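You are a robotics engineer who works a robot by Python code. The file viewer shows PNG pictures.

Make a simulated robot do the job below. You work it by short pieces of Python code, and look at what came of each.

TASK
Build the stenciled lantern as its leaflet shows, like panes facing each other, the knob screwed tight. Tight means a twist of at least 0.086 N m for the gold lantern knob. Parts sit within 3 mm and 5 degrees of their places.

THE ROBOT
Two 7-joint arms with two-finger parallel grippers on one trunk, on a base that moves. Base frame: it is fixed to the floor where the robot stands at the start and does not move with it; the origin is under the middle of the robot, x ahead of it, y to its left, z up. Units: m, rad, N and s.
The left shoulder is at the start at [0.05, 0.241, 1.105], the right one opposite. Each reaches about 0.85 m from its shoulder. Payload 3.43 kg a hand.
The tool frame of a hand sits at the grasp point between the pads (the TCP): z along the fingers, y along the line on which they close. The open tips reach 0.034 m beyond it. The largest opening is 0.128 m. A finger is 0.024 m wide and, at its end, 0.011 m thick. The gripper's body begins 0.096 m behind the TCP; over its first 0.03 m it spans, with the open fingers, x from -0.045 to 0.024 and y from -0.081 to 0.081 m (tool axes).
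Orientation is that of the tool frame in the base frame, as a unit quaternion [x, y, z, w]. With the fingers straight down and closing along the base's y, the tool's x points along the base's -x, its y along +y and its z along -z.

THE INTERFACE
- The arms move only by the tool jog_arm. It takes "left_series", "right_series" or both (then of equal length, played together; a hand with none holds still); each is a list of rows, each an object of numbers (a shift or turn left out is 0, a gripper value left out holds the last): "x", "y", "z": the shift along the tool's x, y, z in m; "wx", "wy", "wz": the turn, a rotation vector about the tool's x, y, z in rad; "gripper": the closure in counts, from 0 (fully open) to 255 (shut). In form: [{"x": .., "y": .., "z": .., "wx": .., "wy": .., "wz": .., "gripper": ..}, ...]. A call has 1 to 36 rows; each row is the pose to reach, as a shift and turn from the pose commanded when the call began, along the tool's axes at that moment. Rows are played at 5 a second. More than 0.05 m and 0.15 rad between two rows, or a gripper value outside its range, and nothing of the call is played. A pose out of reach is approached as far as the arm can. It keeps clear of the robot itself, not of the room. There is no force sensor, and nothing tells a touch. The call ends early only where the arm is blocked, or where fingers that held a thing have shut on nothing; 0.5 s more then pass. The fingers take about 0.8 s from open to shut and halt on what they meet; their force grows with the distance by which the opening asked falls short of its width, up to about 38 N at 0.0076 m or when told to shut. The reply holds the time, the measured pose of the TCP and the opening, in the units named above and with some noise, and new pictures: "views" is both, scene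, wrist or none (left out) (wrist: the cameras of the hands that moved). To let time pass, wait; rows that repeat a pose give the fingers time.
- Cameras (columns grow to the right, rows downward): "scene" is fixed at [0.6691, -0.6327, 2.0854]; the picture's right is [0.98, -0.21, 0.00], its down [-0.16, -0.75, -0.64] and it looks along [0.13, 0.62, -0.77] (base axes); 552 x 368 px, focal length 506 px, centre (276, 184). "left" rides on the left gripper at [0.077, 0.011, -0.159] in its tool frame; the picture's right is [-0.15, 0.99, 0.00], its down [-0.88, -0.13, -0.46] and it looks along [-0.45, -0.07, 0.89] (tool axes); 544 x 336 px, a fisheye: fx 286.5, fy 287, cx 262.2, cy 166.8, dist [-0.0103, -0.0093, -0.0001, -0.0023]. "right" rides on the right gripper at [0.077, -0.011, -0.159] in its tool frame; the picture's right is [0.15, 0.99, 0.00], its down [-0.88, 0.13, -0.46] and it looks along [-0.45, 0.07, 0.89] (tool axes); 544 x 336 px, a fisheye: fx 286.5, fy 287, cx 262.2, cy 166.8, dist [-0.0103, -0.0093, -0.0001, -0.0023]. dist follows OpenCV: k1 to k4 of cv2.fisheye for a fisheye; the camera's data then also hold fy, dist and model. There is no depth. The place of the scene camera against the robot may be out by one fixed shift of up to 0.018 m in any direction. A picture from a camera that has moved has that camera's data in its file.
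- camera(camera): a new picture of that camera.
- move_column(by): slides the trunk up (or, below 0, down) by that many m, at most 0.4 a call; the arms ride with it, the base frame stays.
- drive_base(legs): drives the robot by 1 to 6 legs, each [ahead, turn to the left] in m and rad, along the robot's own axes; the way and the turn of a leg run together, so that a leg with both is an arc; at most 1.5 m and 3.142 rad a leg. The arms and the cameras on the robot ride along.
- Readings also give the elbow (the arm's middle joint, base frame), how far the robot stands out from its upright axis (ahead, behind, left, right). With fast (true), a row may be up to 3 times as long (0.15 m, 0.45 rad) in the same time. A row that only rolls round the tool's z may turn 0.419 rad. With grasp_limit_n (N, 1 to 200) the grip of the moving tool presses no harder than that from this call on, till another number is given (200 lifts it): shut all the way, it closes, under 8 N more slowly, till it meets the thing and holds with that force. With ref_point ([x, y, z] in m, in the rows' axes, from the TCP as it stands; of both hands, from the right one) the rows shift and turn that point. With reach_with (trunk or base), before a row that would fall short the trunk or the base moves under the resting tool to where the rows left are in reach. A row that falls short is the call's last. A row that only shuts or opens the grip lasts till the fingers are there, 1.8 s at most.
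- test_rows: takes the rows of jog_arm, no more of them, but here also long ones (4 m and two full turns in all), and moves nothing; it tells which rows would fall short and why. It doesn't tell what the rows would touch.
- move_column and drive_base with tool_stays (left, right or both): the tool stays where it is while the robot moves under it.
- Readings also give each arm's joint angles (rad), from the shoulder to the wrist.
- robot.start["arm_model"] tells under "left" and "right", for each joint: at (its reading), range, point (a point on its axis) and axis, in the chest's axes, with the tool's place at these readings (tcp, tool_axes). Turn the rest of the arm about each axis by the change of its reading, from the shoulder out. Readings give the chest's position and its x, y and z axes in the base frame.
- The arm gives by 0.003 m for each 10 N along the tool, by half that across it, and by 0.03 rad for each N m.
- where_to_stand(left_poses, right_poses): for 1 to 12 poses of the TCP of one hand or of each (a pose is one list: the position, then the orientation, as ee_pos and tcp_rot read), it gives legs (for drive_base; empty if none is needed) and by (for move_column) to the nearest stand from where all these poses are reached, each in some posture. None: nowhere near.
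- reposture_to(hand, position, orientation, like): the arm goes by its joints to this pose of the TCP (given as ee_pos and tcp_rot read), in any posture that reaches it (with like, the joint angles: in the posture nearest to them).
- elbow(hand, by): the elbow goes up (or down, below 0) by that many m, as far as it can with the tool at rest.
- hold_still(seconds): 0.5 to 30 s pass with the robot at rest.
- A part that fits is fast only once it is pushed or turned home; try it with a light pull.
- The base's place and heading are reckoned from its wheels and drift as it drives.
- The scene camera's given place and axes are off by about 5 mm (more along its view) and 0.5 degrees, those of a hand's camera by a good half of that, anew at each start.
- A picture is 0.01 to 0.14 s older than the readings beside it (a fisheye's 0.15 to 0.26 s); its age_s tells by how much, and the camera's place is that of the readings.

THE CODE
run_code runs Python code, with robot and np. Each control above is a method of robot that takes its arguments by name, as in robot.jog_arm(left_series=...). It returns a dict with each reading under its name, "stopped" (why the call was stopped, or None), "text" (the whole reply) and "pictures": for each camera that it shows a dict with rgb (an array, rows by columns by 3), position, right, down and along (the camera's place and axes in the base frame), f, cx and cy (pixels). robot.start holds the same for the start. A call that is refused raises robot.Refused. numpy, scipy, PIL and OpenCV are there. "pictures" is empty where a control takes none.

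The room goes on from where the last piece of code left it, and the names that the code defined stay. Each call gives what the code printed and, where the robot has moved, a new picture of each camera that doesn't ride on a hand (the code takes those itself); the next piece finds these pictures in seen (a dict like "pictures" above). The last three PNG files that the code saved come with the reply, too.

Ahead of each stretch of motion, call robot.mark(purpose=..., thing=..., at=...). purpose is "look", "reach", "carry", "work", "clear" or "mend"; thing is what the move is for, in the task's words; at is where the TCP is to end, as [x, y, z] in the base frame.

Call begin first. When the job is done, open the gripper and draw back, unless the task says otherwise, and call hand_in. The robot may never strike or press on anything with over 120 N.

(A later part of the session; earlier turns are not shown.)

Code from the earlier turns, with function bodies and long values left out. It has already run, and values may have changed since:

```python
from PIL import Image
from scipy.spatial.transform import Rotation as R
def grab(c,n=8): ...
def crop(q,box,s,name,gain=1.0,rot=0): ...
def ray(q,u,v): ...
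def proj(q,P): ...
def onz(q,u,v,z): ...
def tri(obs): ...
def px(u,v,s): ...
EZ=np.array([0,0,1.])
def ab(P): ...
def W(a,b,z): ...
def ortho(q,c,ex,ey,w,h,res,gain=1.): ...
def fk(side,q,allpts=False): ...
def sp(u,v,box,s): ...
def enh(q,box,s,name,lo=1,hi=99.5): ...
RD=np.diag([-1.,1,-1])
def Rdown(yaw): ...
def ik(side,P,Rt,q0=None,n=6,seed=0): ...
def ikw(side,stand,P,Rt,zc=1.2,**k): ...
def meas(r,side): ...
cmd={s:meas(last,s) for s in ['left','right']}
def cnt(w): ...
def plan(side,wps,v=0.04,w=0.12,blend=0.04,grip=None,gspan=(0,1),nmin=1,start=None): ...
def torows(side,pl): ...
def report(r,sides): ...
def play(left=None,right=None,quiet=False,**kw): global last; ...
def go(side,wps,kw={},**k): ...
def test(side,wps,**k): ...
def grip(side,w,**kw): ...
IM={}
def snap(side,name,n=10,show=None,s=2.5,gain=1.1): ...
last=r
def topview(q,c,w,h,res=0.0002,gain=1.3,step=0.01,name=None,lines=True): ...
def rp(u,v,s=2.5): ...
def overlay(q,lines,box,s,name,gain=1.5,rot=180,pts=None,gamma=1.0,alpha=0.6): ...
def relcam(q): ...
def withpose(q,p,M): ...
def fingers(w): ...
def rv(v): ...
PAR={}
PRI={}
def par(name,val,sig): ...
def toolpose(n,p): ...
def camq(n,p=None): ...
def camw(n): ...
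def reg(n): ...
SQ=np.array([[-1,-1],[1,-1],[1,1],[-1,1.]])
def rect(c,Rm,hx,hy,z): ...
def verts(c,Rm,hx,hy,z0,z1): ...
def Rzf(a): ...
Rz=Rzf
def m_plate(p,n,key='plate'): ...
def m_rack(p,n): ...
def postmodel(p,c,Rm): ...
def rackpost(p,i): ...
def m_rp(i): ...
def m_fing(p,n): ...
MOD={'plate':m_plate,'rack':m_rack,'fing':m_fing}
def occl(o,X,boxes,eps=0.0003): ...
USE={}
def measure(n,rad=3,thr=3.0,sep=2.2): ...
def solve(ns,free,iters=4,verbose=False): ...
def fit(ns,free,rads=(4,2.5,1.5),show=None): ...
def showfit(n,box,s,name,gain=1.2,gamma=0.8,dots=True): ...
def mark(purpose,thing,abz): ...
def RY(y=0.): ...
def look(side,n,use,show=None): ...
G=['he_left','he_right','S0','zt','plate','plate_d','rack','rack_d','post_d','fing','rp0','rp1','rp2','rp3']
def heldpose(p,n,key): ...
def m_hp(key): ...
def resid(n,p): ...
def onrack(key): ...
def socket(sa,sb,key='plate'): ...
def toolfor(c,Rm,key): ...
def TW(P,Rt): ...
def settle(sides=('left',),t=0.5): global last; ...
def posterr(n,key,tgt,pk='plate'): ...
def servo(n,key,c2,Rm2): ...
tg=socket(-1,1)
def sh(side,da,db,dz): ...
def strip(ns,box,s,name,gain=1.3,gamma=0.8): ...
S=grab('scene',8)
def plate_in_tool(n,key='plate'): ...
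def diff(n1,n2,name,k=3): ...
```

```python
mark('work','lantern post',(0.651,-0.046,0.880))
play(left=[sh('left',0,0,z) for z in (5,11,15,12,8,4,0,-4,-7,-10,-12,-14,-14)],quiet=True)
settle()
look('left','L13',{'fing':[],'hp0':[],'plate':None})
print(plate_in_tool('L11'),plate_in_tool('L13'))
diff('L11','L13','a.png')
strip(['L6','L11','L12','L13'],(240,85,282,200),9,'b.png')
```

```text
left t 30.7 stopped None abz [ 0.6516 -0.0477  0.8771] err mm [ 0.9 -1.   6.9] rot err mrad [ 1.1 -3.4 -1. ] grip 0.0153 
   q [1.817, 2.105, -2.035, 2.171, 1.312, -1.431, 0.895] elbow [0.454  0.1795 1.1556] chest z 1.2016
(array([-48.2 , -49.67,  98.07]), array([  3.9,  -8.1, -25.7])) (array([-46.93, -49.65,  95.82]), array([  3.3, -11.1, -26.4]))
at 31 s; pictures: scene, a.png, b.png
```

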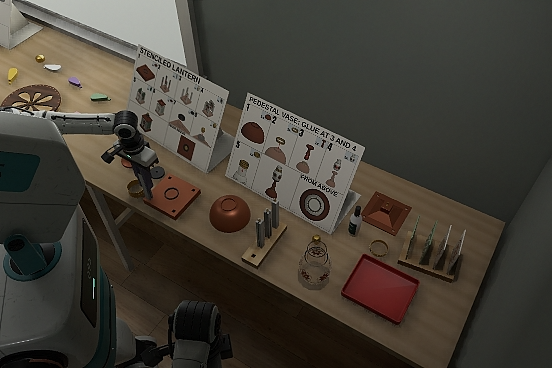

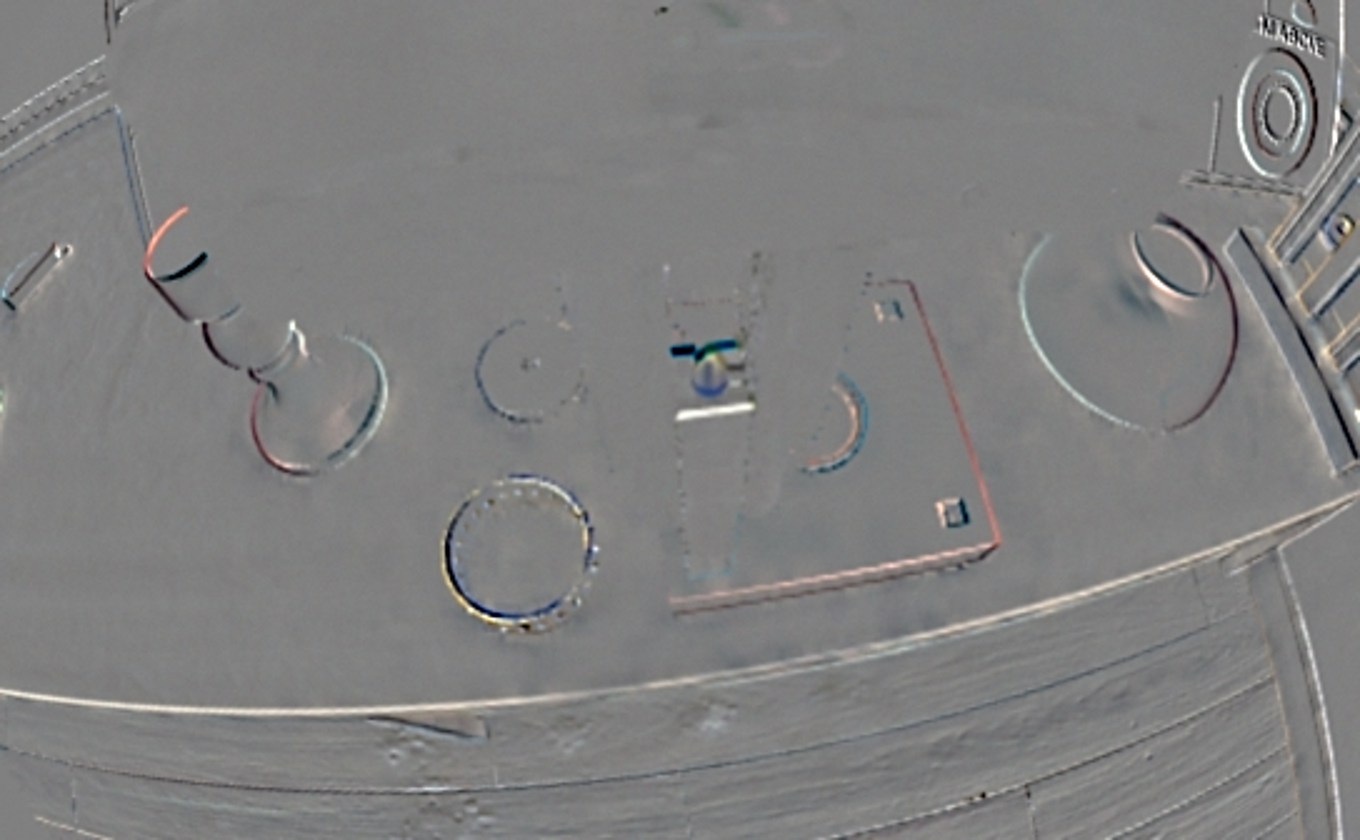

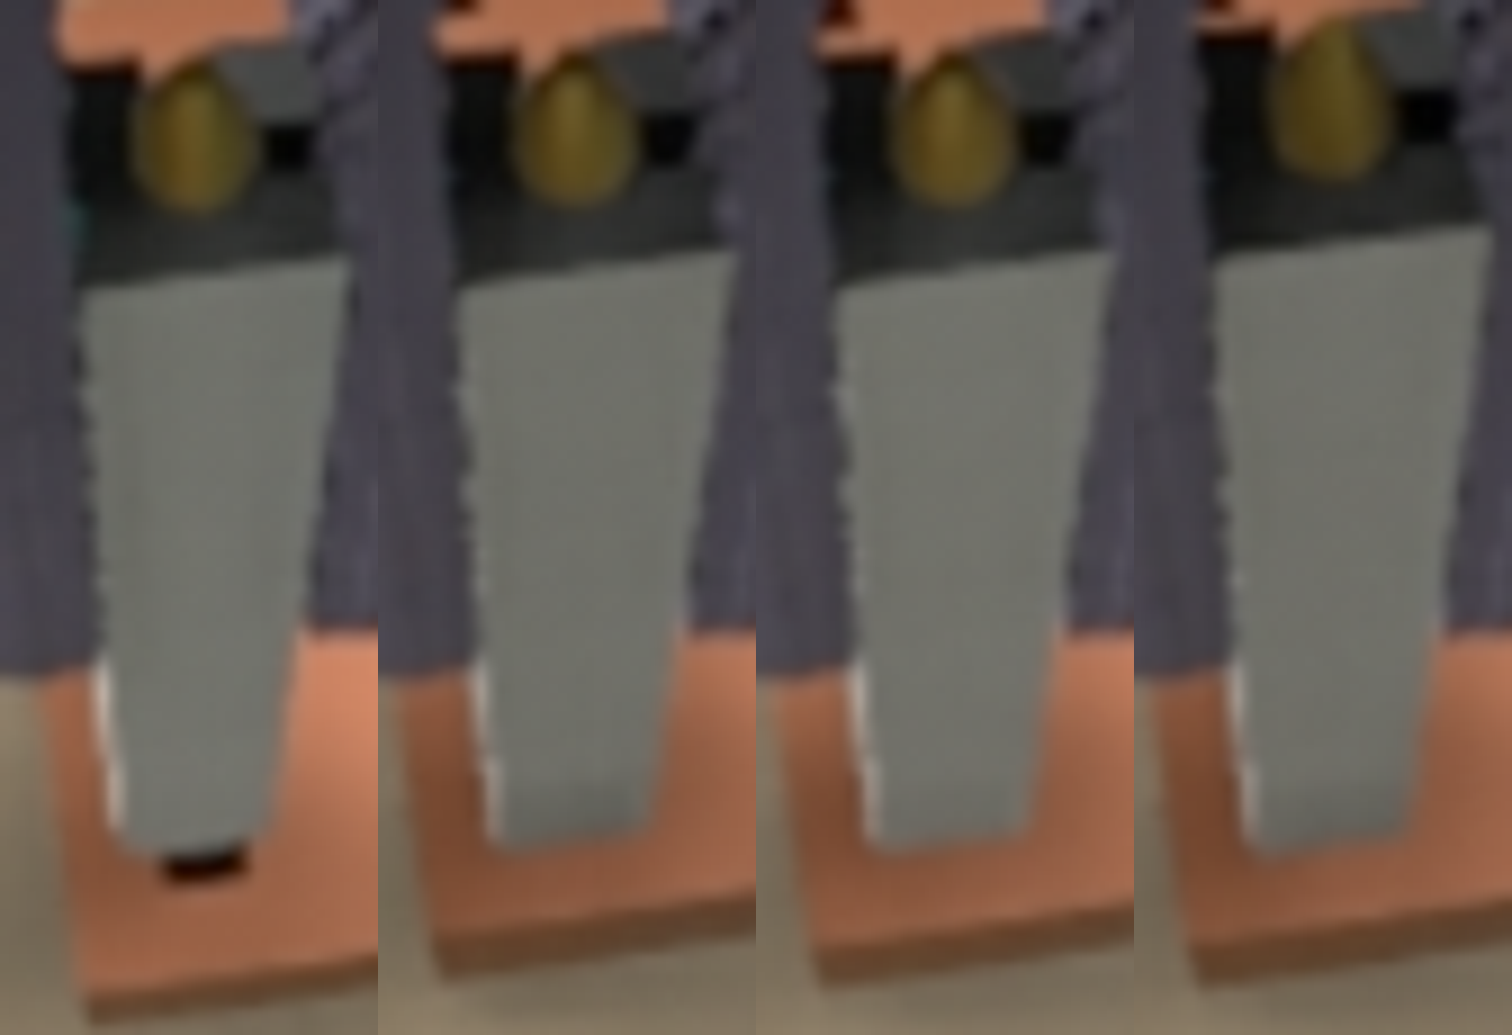

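```python
play(left=[sh('left',0,0,3.5),sh('left',0,0,6.5)],quiet=True)
play(left=[(cmd['left'][0],cmd['left'][1],255.)]+[sh('left',0,0,z) for z in (0,0.5,2,3.5,5)],grasp_limit_n=3,quiet=True)
settle()
look('left','L14',{'fing':[],'hp0':[],'plate':None})
print(plate_in_tool('L13'),plate_in_tool('L14'))
diff('L13','L14','a.png')
strip(['L11','L13','L14'],(240,85,282,200),9,'b.png')
```

```text
left t 33.4 stopped None abz [ 0.6507 -0.0473  0.8812] err mm [ 0.  -0.7 -0.5] rot err mrad [ 3.8 -2.4  0.9] grip 0.0159 
   q [1.81, 2.107, -2.014, 2.183, 1.319, -1.449, 0.904] elbow [0.4561 0.1775 1.1598] chest z 1.2004
(array([-46.93, -49.64,  95.82]), array([  3.3, -11.1, -26.5])) (array([-47.5 , -49.69, 100.23]), array([  6.7, -11.2, -25.8]))
at 33 s; pictures: scene, a.png, b.png
```

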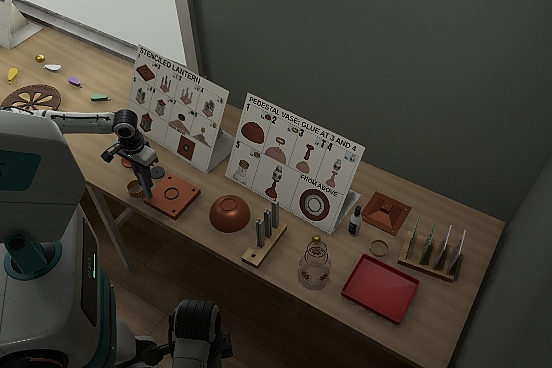

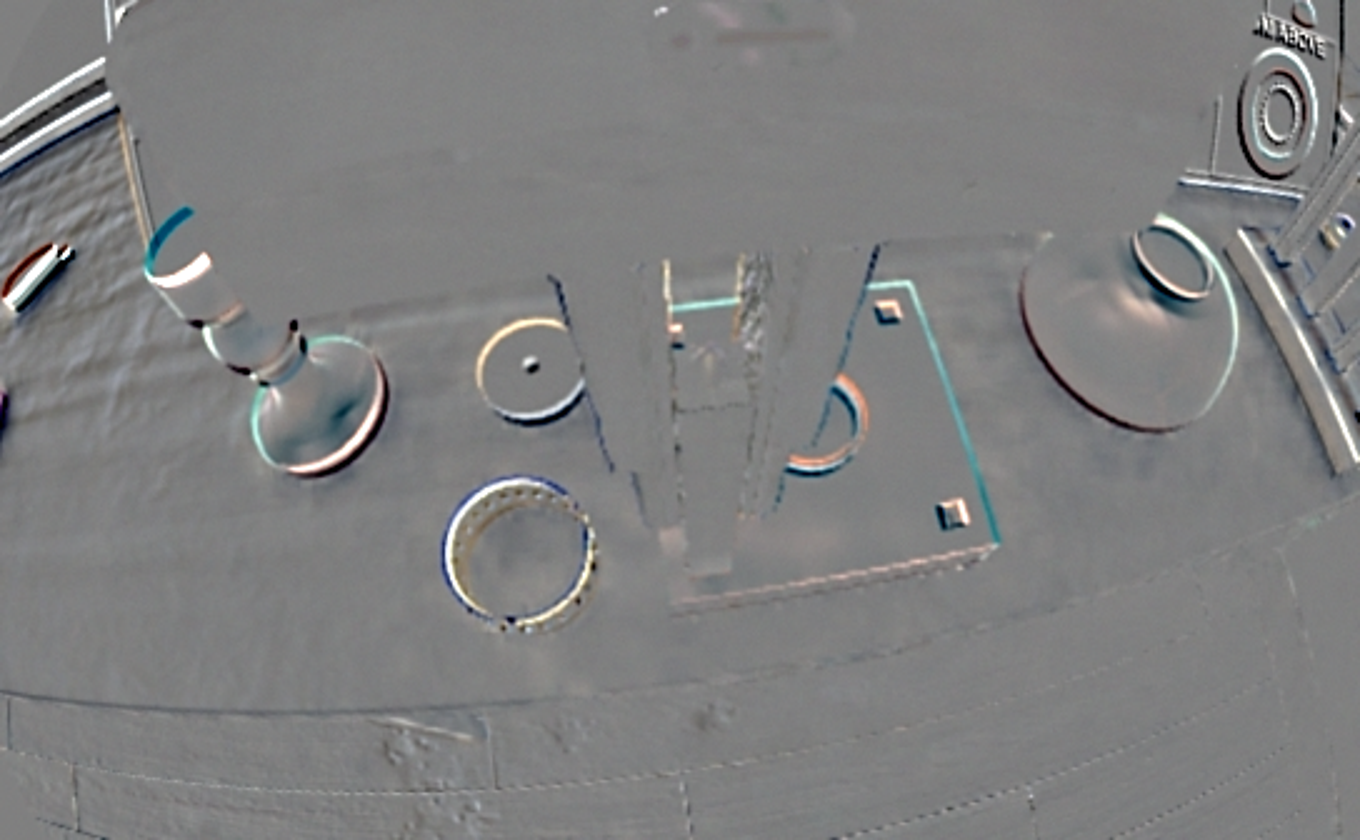

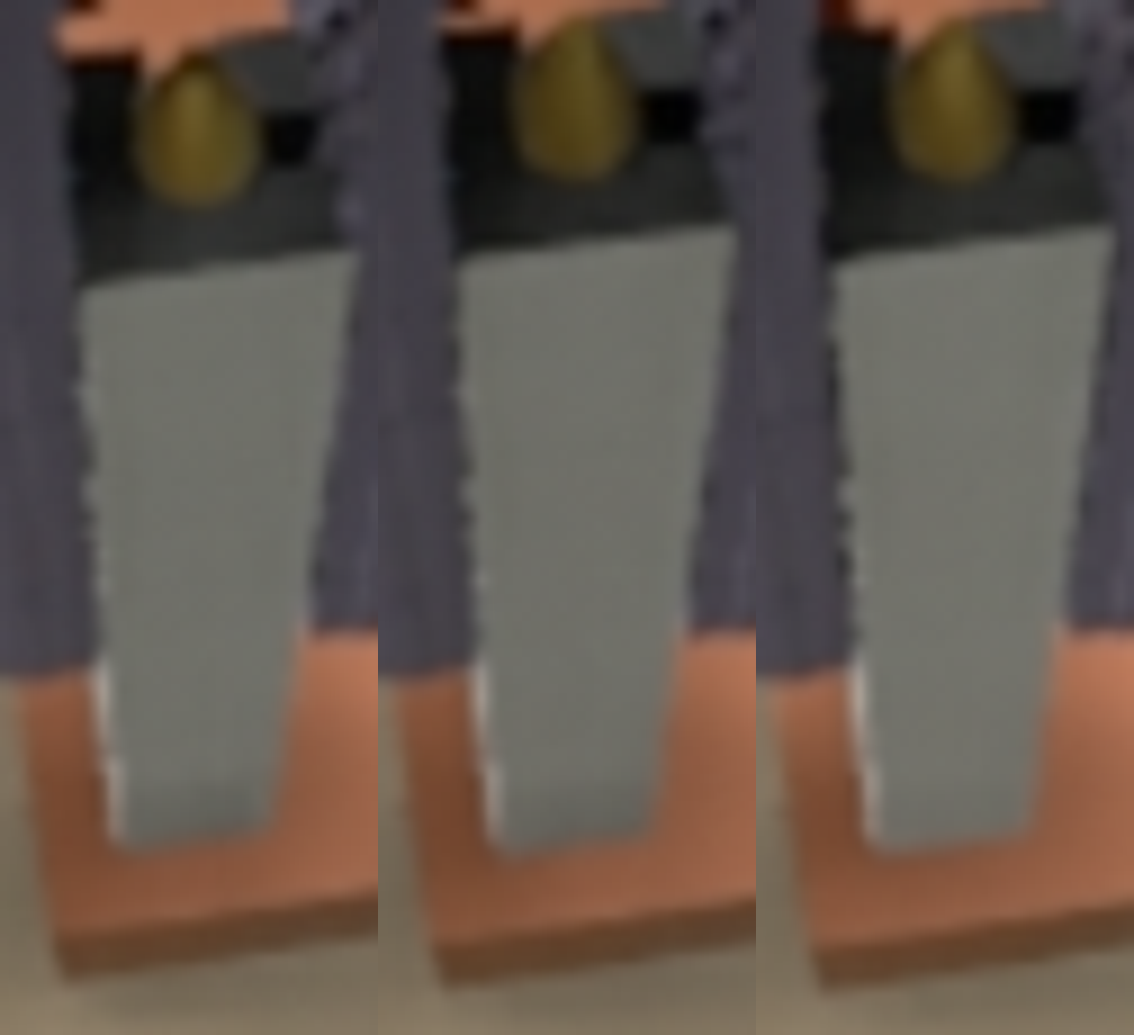

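```python
play(left=[(cmd['left'][0]+W(0,0.3,-2)*1e-3,cmd['left'][1],255.)]+[sh('left',0,0.3,z) for z in (-5,-7.5,-9)],grasp_limit_n=200)
for n in ['L8','L9','L10','L11','L12','L13','L14']: USE.pop(n,None)
c,Rm=rackpost(PAR,2);print(c)
p0=ab(cmd['left'][0])
mark('clear','lantern post',(p0[0],p0[1],0.97))
up=W(p0[0],p0[1],p0[2]+0.003)
pl=[(up,cmd['left'][1],cnt(0.028)),(up,cmd['left'][1],cnt(0.04)),(up,cmd['left'][1],cnt(0.04))]
play(left=pl,quiet=True)
g=(c[0]+0.0005,c[1],0.881)
mark('reach','lantern post',g)
go('left',[(W(p0[0],p0[1],0.985),None),(W(g[0],g[1],0.985),RY(-0.017)),(W(*g),None)],v=0.035,blend=0.025,kw=dict(quiet=True))
settle()
def platepost(p,i,key='plate'):
    a=p[key];x=p['pp%d'%i];Rm=Rz(a[3])
    return a[:3]+Rm@np.r_[SQ[i]*p['plate_d'][1]+x[:2],x[2]],rv(x[3:])@Rm
for i in range(4):
    par('pp%d'%i,np.zeros(6),np.array([.0003,.0003,.001,.01,.01,.02]));MOD['pp%d'%i]=(lambda i:lambda p,n: postmodel(p,*platepost(p,i)))(i)
look('left','L15',['fing','rack','rp1','rp2','rp3','plate','pp3'],'a.png')
fit(list(USE),G+['hp0','pp3'])
def intool(n,c,Rm):
    P,Rt=toolpose(n,PAR);print('bottom in tool',np.round(Rt.T@(c-P)*1e3,2),'rot',np.round(R.from_matrix(Rt.T@Rm@RD).as_rotvec()*1e3,1))
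intool('L15',*rackpost(PAR,2))
showfit('L15',(440,20,544,140),8,'b.png',dots=False)
```

```text
left t 34.3 stopped None abz [ 0.6517 -0.0469  0.8772] err mm [ 1.  -0.6  4.5] rot err mrad [ 3.8 -2.4 -1. ] grip 0.0153 
   q [1.805, 2.101, -2.028, 2.175, 1.314, -1.428, 0.902] elbow [0.4538 0.1799 1.1602] chest z 1.2014
[ 0.7216 -0.4523  0.7796]
left t 40.0 stopped None abz [ 0.7228 -0.452   0.881 ] err mm [0.7 0.3 0. ] rot err mrad [ 1.  -2.6 -0.6] grip 0.0404 
   q [1.534, 0.691, -1.78, 1.285, 1.607, -1.339, 1.386] elbow [ 0.6531 -0.168   1.1868] chest z 1.1991
he_left [ 2.81  1.64 -4.79  2.28 -0.48 -0.4 ] +- [0.11 0.11 0.57 0.42 0.64 0.54]
he_right [-1.29  0.6  -0.81  0.15  0.21 -1.22] +- [0.12 0.15 0.58 0.52 0.73 0.72]
S0 [ 2.1  -6.28 -3.31] +- [0.45 0.49 1.62]
zt [760.87] +- [0.65]
plate [697.91 -97.11 782.57 -22.02] +- [0.29 0.29 0.64 0.94]
plate_d [66.05 49.97  4.75] +- [0.06 0.08 0.06]
rack [ 700.88 -451.96  780.49  -16.35] +- [0.29 0.26 0.66 1.07]
rack_d [85.01 28.06 41.39] +- [0.14 0.06 0.21]
post_d [  7.97 128.39] +- [0.03 0.4 ]
fing [11.74 33.86  1.03] +- [0.02 0.56 0.08]
rp0 [-0.03  0.06 -1.81  1.19 -7.68] +- [0.31 0.16 1.83 2.3  9.19]
rp1 [-0.08  0.19 -0.61  1.08 -2.22] +- [0.18 0.15 1.62 1.55 6.49]
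rp2 [-0.06  0.27 -1.11  0.09 12.11] +- [0.19 0.22 2.1  2.11 8.11]
rp3 [-0.03  0.03 -4.45 -0.08 27.1 ] +- [ 0.31  0.28  2.93  2.4  10.65]
hp0 [ 2.48 -0.03 99.49  1.13  6.03 -0.44] +- [0.25 0.17 0.29 1.87 2.33 4.58]
pp3 [0. 0. 0. 0. 0. 0.] +- [ 0.3  0.3  1.  10.  10.  20. ]
L0 221 med px 0.069 [-0.2  0.2 -0.3  0.6  0.5 -0.1]
L1 174 med px 0.096 [ 0.2 -0.1  0.2 -0.4 -0.6  0.1]
R0 193 med px 0.111 [-0.   0.1  0.1  0.3 -0.5  0.2]
R1 189 med px 0.114 [ 0.1 -0.1  0.1 -0.1 -0.7 -0.4]
R2 218 med px 0.118 [ 0.1 -0.1 -0.  -0.7 -0.2 -0.4]
L2 229 med px 0.087 [-0.1 -0.1 -0.  -0.5  0.   0.3]
L3 368 med px 0.11 [-1.5  1.2 -1.8 -2.9  5.4  0.6]
L4 300 med px 0.096 [0.2 0.4 2.3 2.4 1.1 0.3]
L5 156 med px 0.074 [ 0.2  0.2  0.1 -0.  -0.3  0.2]
L6 308 med px 0.091 [ 0.2  0.1 -0.1  0.4 -0.2 -0.2]
L15 328 med px 0.123 [-0.5 -0.2 -0.  -0.5  0.7  0.5]
bottom in tool [  1.     0.07 100.7 ] rot [  1.5   1.5 -12.2]
at 40 s; pictures: scene, a.png, b.png
```

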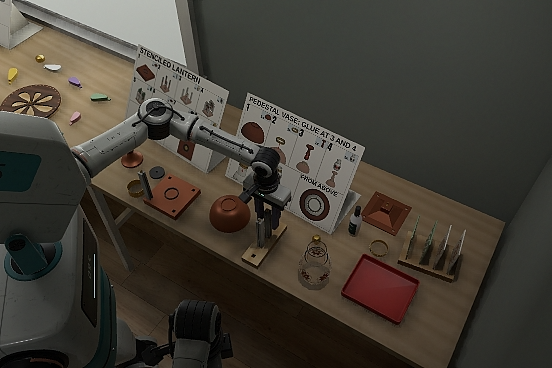

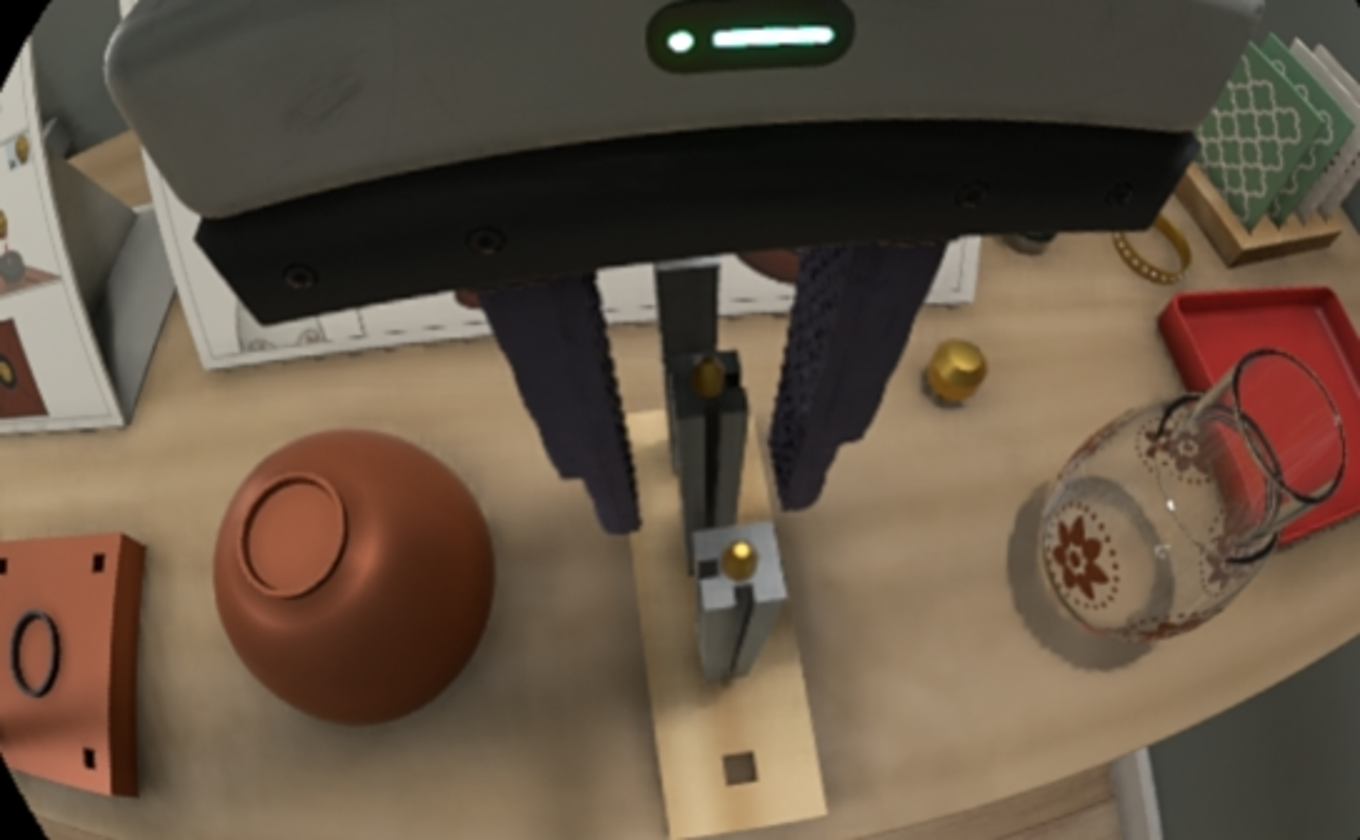

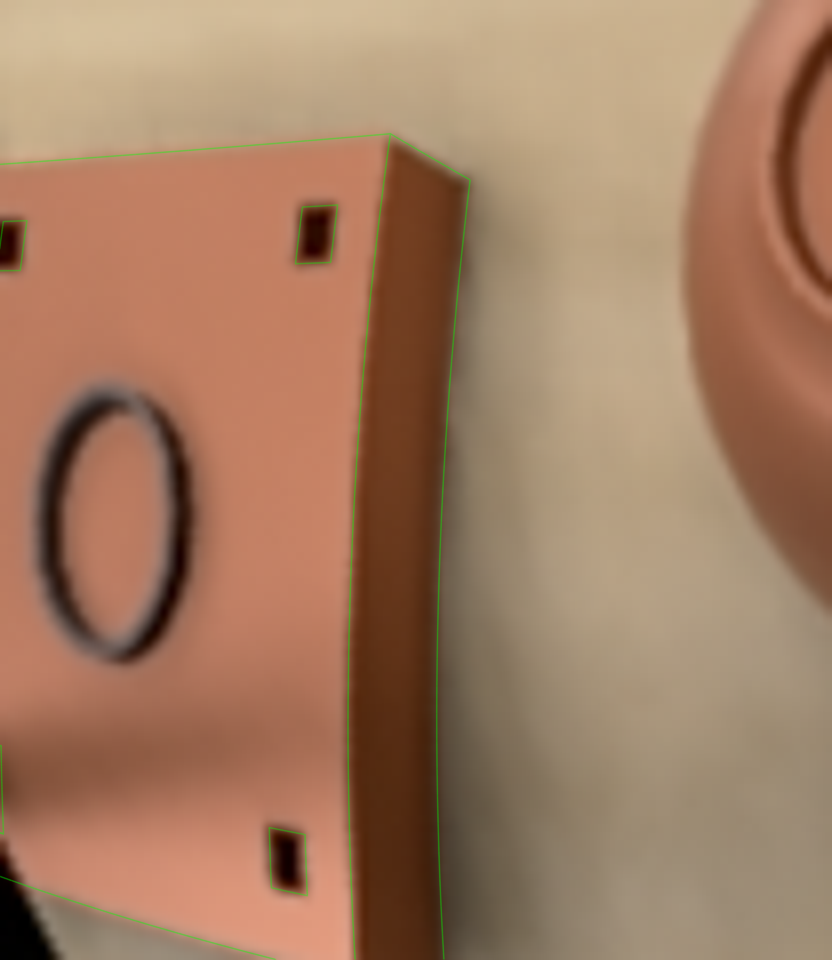

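```python
def carry_post(i,npre,key,sa,sb,n,others):
    P,Rt=toolpose(npre,PAR);c,Rm=rackpost(PAR,i);x=Rt.T@(c-P)
    par(key,[x[0],0,x[2]-0.0004,0,0,0],np.array([.002,.0006,.0004,.004,.02,.005]));MOD[key]=m_hp(key)
    grip('left',0.0)
    P,Rt=toolfor(socket(sa,sb)+[0,0,0.021],Rz(PAR['plate'][3]),key)
    p0=ab(cmd['left'][0])
    mark('carry','lantern post',P-[0,0,0.021])
    pl=plan('left',[(W(p0[0],p0[1],0.905),None)],v=0.012)
    pl+=plan('left',[(W(p0[0],p0[1],0.98),None),TW(np.r_[P[:2],0.98],Rt),TW(P+[0,0,0.012],Rt)],start=pl[-1][:2],v=0.035,blend=0.03)
    pl+=plan('left',[TW(P,Rt)],start=pl[-1][:2],v=0.006)
    play(left=pl,quiet=True);settle()
    look('left',n,{'fing':[],key:None,'plate':None,**{o:None for o in others}},'a.png')
    fit([n],[key]+others);posterr(n,key,socket(sa,sb))
    showfit(n,(140,0,390,230),5,'b.png')
carry_post(2,'L15','hp2',1,1,'L16',['pp3'])
```

```text
left t 40.9 stopped None abz [ 0.7228 -0.4519  0.8809] err mm [ 0.7  0.4 -0.1] rot err mrad [ 1.  -2.6 -0.6] grip 0.0153 
   q [1.534, 0.691, -1.78, 1.285, 1.607, -1.339, 1.386] elbow [ 0.6531 -0.168   1.1868] chest z 1.1991
left t 46.7 stopped None abz [ 0.7495 -0.0472  0.9057] err mm [-0.5  1.1  1.8] rot err mrad [-1.   2.6 -3.8] grip 0.0153 
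   q [1.691, 1.845, -1.848, 1.798, 1.504, -1.419, 0.745] elbow [0.5262 0.1469 1.1882] chest z 1.1999
hp2 [  1.51  -0.07 100.63   0.65   4.9    0.47] +- [0.62 0.23 0.37 2.07 4.65 4.65]
pp3 [-0.22  0.2   0.17 -0.24  2.46 -0.97] +- [0.16 0.22 0.93 2.4  1.59 9.9 ]
L16 140 med px 0.115 [ 0.3 -0.7 -0.3 -0.4 -0.2  0.4]
tenon off mm [-1.07 -0.22] shoulder above plate mm 22.1 rot mrad [-2.3  7.3 -3.4]
at 47 s; pictures: scene, a.png, b.png
```

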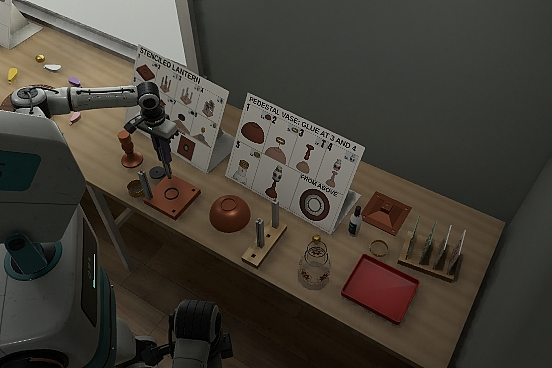

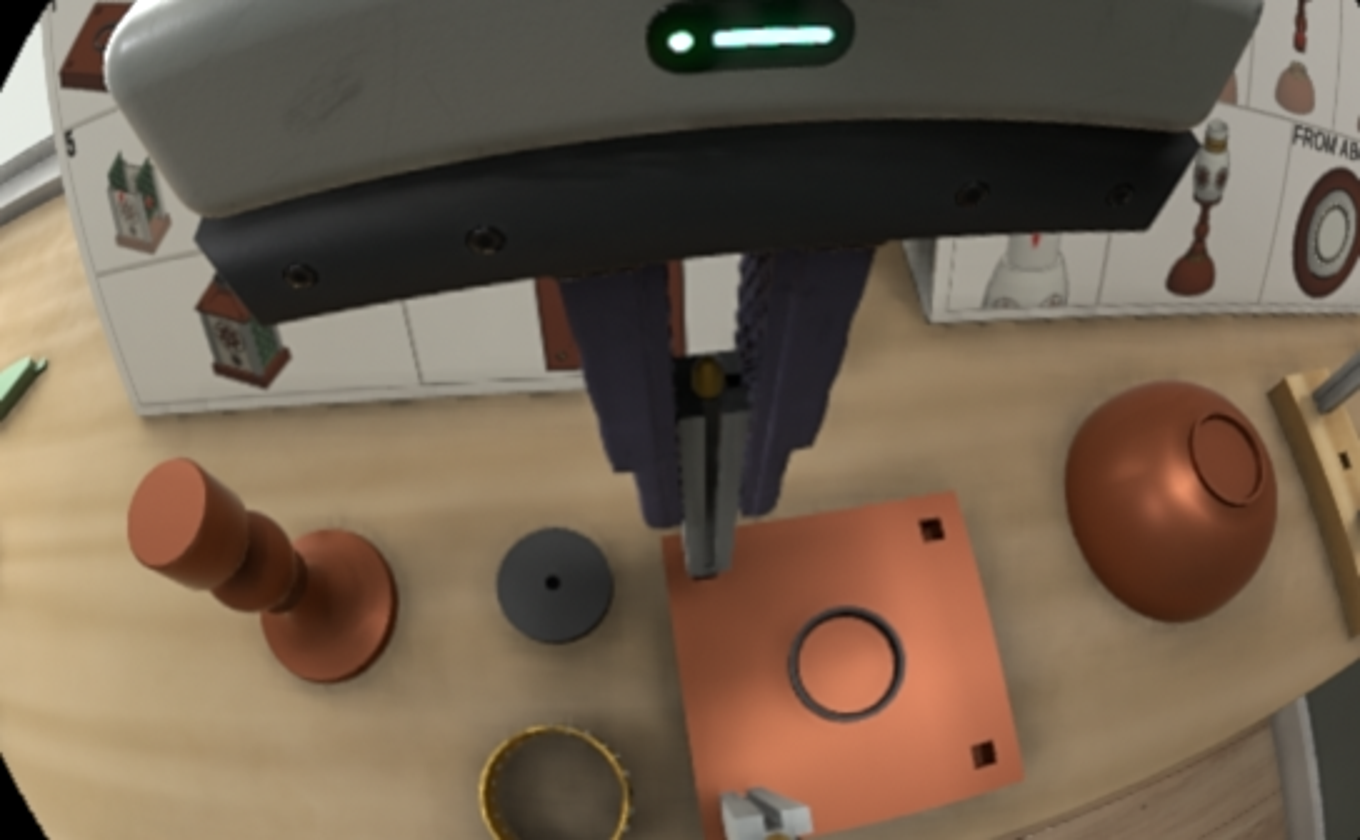

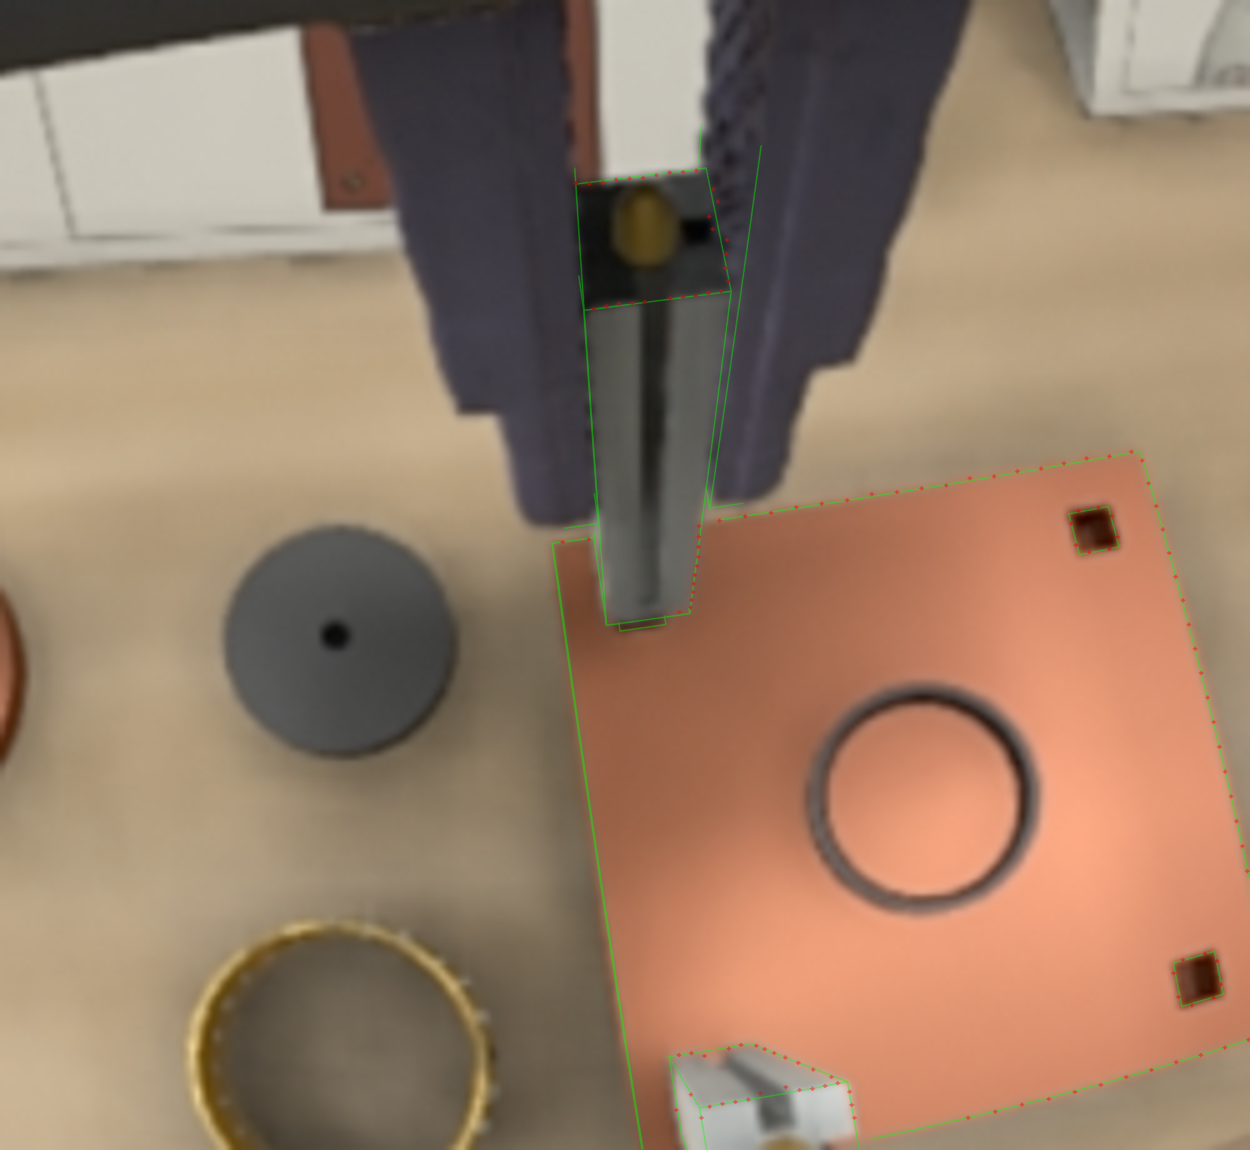

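```python
def insert_post(n,key,tg,n2,others,corr=None):
    c,Rm=heldpose(PAR,n,key);e=(tg-(c-Rm[:,2]*0.014))*1e3;h=(c-tg)[2]*1e3
    if corr is not None: e=corr
    mark('work','lantern post',ab(cmd['left'][0])-[0,0,h/1e3])
    zh=ab(meas(last,'left')[0])[2]-h/1e3
    r=play(left=[sh('left',e[0],e[1],-z) for z in np.linspace(1.5,h-7,6)])
    if (meas(r,'left')[0]-cmd['left'][0])[2]>0.0045: print('RESISTS');return
    d=(cmd['left'][0][2]-zh)*1e3+6.5
    r=play(left=[sh('left',0,0,-z) for z in np.linspace(3,d,4)]+[sh('left',0,0,-d)]*2)
    print('expected home z',zh)
    look('left',n2,{'fing':[],key:[],'plate':None,**{o:[] for o in others}})
    print(plate_in_tool(n2),PAR[key][:3]*1e3)
    strip([n,n2],(240,85,282,200),9,'b.png')
insert_post('L16','hp2',socket(1,1),'L17',['pp3'],corr=(0.7,0.3))
```

```text
left t 48.3 stopped None abz [ 0.7515 -0.0487  0.8885] err mm [ 0.8 -0.7 -0.3] rot err mrad [1.6 3.7 0.7] grip 0.0153 
   q [1.669, 1.829, -1.883, 1.78, 1.501, -1.367, 0.747] elbow [0.5287 0.1439 1.186 ] chest z 1.1999
left t 49.5 stopped None abz [ 0.752  -0.0489  0.8839] err mm [ 1.3 -1.   6.8] rot err mrad [ 0.8  1.8 -1.9] grip 0.0153 
   q [1.656, 1.822, -1.897, 1.775, 1.499, -1.34, 0.749] elbow [0.5285 0.1396 1.19  ] chest z 1.2015
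expected home z 0.883602926855215
(array([ 51.02, -50.02, 101.02]), array([  7. ,   0. , -22.9])) [  1.5124  -0.0739 100.6312]
at 50 s; pictures: scene, b.png
```

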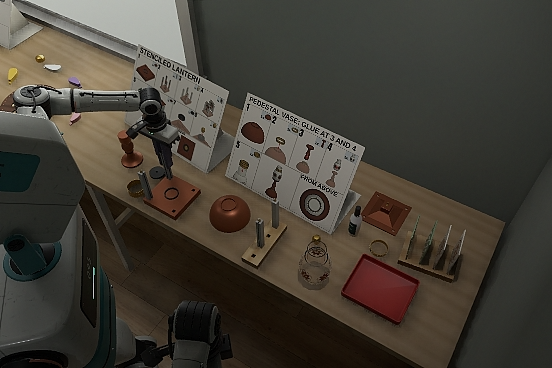

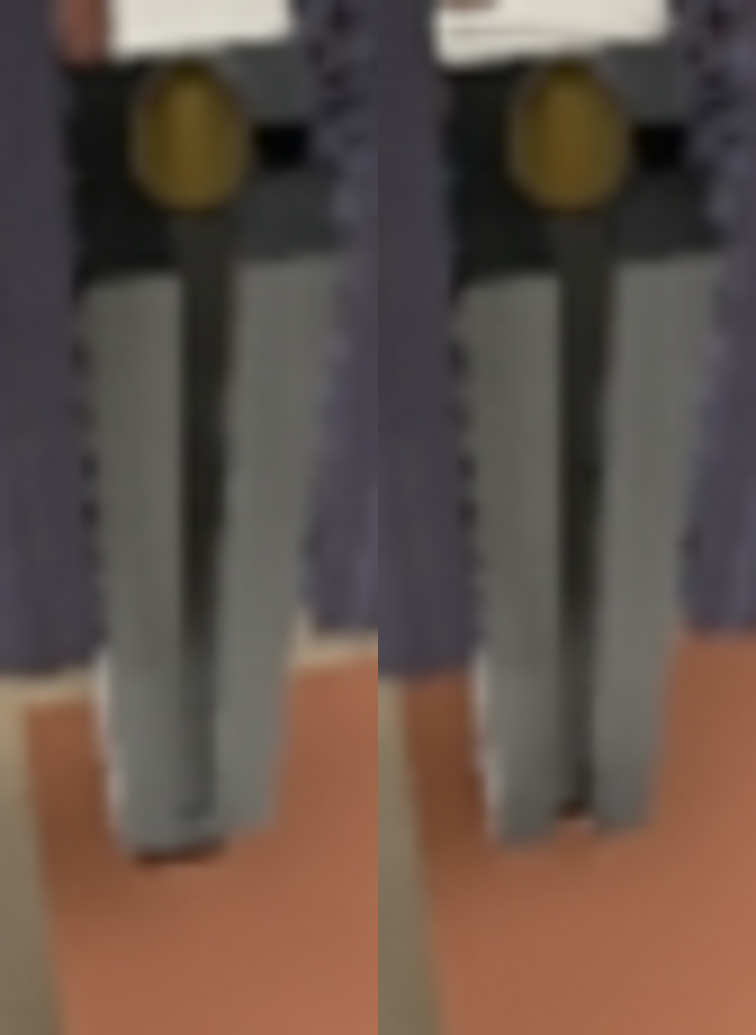

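```python
play(left=[sh('left',0,0,3.5),sh('left',0,0,6)],quiet=True)
play(left=[(cmd['left'][0],cmd['left'][1],255.)]+[sh('left',0,0,z) for z in (0,0.5,2,3.5,5,5,5)],grasp_limit_n=2)
look('left','L18',{'fing':[],'hp2':[],'plate':None,'pp3':[]})
print(plate_in_tool('L18'))
diff('L17','L18','a.png')
strip(['L17','L18'],(240,85,282,200),9,'b.png')
```

```text
left t 51.9 stopped None abz [ 0.7504 -0.0485  0.8877] err mm [-0.3 -0.5 -0.4] rot err mrad [-1.   2.6 -1.9] grip 0.0158 
   q [1.712, 1.831, -1.922, 1.778, 1.491, -1.372, 0.747] elbow [0.5272 0.141  1.1839] chest z 1.2005
(array([ 51.23, -49.84, 105.45]), array([  1.4,   3.5, -22. ]))
at 52 s; pictures: scene, a.png, b.png
```

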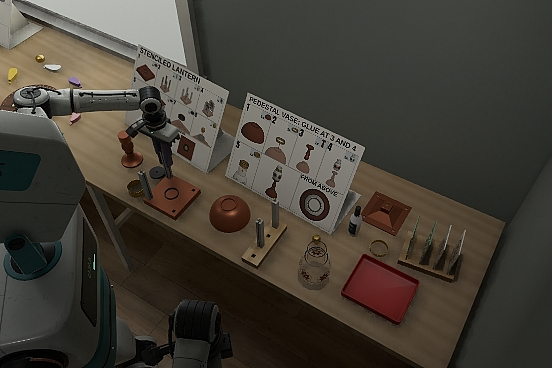

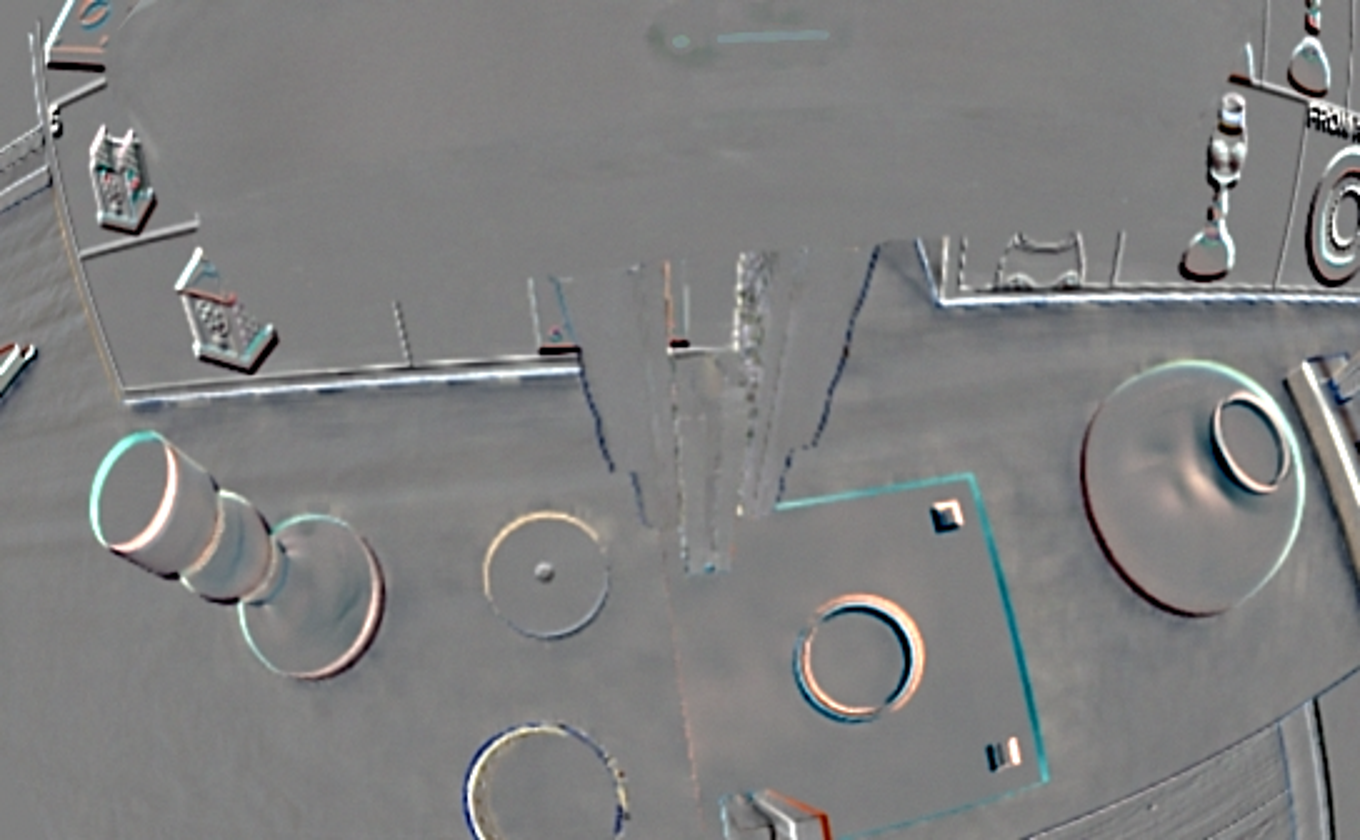

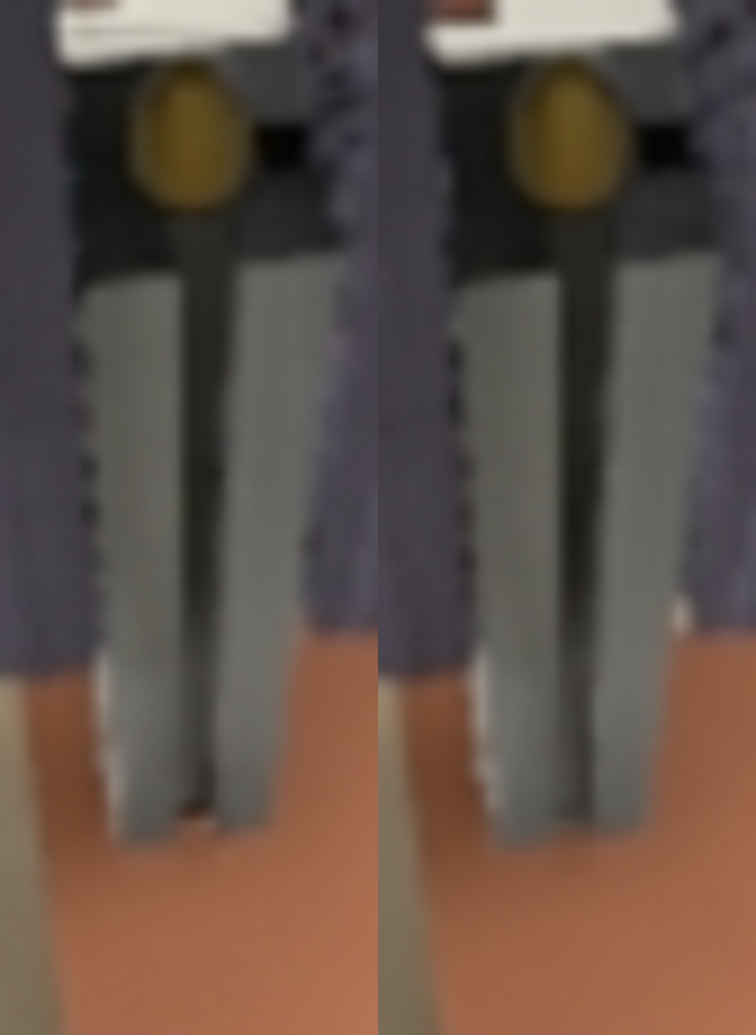

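```python
play(left=[(cmd['left'][0]+W(0,0,-2)*1e-3,cmd['left'][1],255.)]+[sh('left',0,0,z) for z in (-5,-7.5,-9.5)],grasp_limit_n=200)
for n in ['L17','L18']: USE.pop(n,None)
def release(side,w,thing,up=None):
    e=(meas(last,side)[0]-cmd[side][0])[2]
    P=cmd[side][0]+EZ*max(0,e-0.0015) if up is None else cmd[side][0]+EZ*up
    mark('clear',thing,ab(P)+[0,0,0.1])
    w0=last[side+'_grip_width']
    play(**{side:[(P,cmd[side][1],cnt((w0+w)/2)),(P,cmd[side][1],cnt(w)),(P,cmd[side][1],cnt(w))]},quiet=True)
def next_post(i,n,use):
    release('left',0.04,'lantern post')
    c,Rm=rackpost(PAR,i);p0=ab(cmd['left'][0]);g=(c[0],c[1],0.881)
    mark('reach','lantern post',g)
    go('left',[(W(p0[0],p0[1],0.985),None),(W(g[0],g[1],0.985),RY(-0.017)),(W(*g),None)],v=0.035,blend=0.025,kw=dict(quiet=True))
    settle()
    look('left',n,use,'c.png');fit([n],['rp%d'%i]);intool(n,*rackpost(PAR,i))
    P,Rt=toolpose(n,PAR);return Rt.T@(rackpost(PAR,i)[0]-P)
x=next_post(1,'L19',['fing','rack','rp1','rp3','plate'])
if abs(x[1])<0.0012 and abs(x[0])<0.003: carry_post(1,'L19','hp1',1,-1,'L20',['pp3','pp2'])
```

```text
left t 52.9 stopped None abz [ 0.7516 -0.0479  0.8834] err mm [0.9 0.  4.8] rot err mrad [2.6 1.  0.7] grip 0.0154 
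   q [1.703, 1.824, -1.932, 1.773, 1.491, -1.353, 0.749] elbow [0.5298 0.1407 1.1835] chest z 1.201
left t 59.0 stopped None abz [ 0.6779 -0.452   0.8816] err mm [-2.2 -0.6  0.6] rot err mrad [0. 0. 2.] grip 0.0405 
   q [1.529, 0.714, -1.775, 1.461, 1.564, -1.337, 1.545] elbow [ 0.6535 -0.1602  1.1848] chest z 1.2017
rp1 [-0.16  0.   -2.3   1.09 -1.79] +- [ 0.22  0.21  2.34  2.04 10.37]
L19 281 med px 0.113 [-0.6  0.1 -0.3  0.4  0.3 -0.2]
bottom in tool [ -2.6    0.22 100.84] rot [2.7 0.7 3.3]
left t 59.7 stopped None abz [ 0.6779 -0.452   0.8817] err mm [-2.2 -0.6  0.7] rot err mrad [0. 0. 2.] grip 0.0155 
   q [1.529, 0.714, -1.775, 1.461, 1.564, -1.337, 1.546] elbow [ 0.6535 -0.1602  1.1848] chest z 1.2017
left t 64.9 stopped None abz [ 0.7452 -0.1475  0.904 ] err mm [ 1.   0.6 -0. ] rot err mrad [ 5.3  2.  -3.8] grip 0.0155 
   q [1.59, 1.604, -1.784, 1.834, 1.52, -1.389, 1.019] elbow [0.5806 0.0959 1.1924] chest z 1.2012
hp1 [ -2.51   0.19 100.76  -0.75  -0.35  -1.14] +- [0.33 0.17 0.37 1.64 2.59 4.67]
pp3 [ 0.06  0.01  0.   -0.   -1.37 -6.67] +- [0.18 0.3  1.   9.91 2.31 9.92]
pp2 [ 0.33 -0.13  0.87  4.5  -3.63 -9.05] +- [0.18 0.17 0.5  1.98 1.93 7.72]
L20 237 med px 0.122 [-0.6 -0.6 -0.4 -0.7  0.4  1.1]
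tenon off mm [-0.4   0.49] shoulder above plate mm 20.4 rot mrad [ 4.7  2.4 -1.4]
at 65 s; pictures: scene, c.png, a.png, b.png
```

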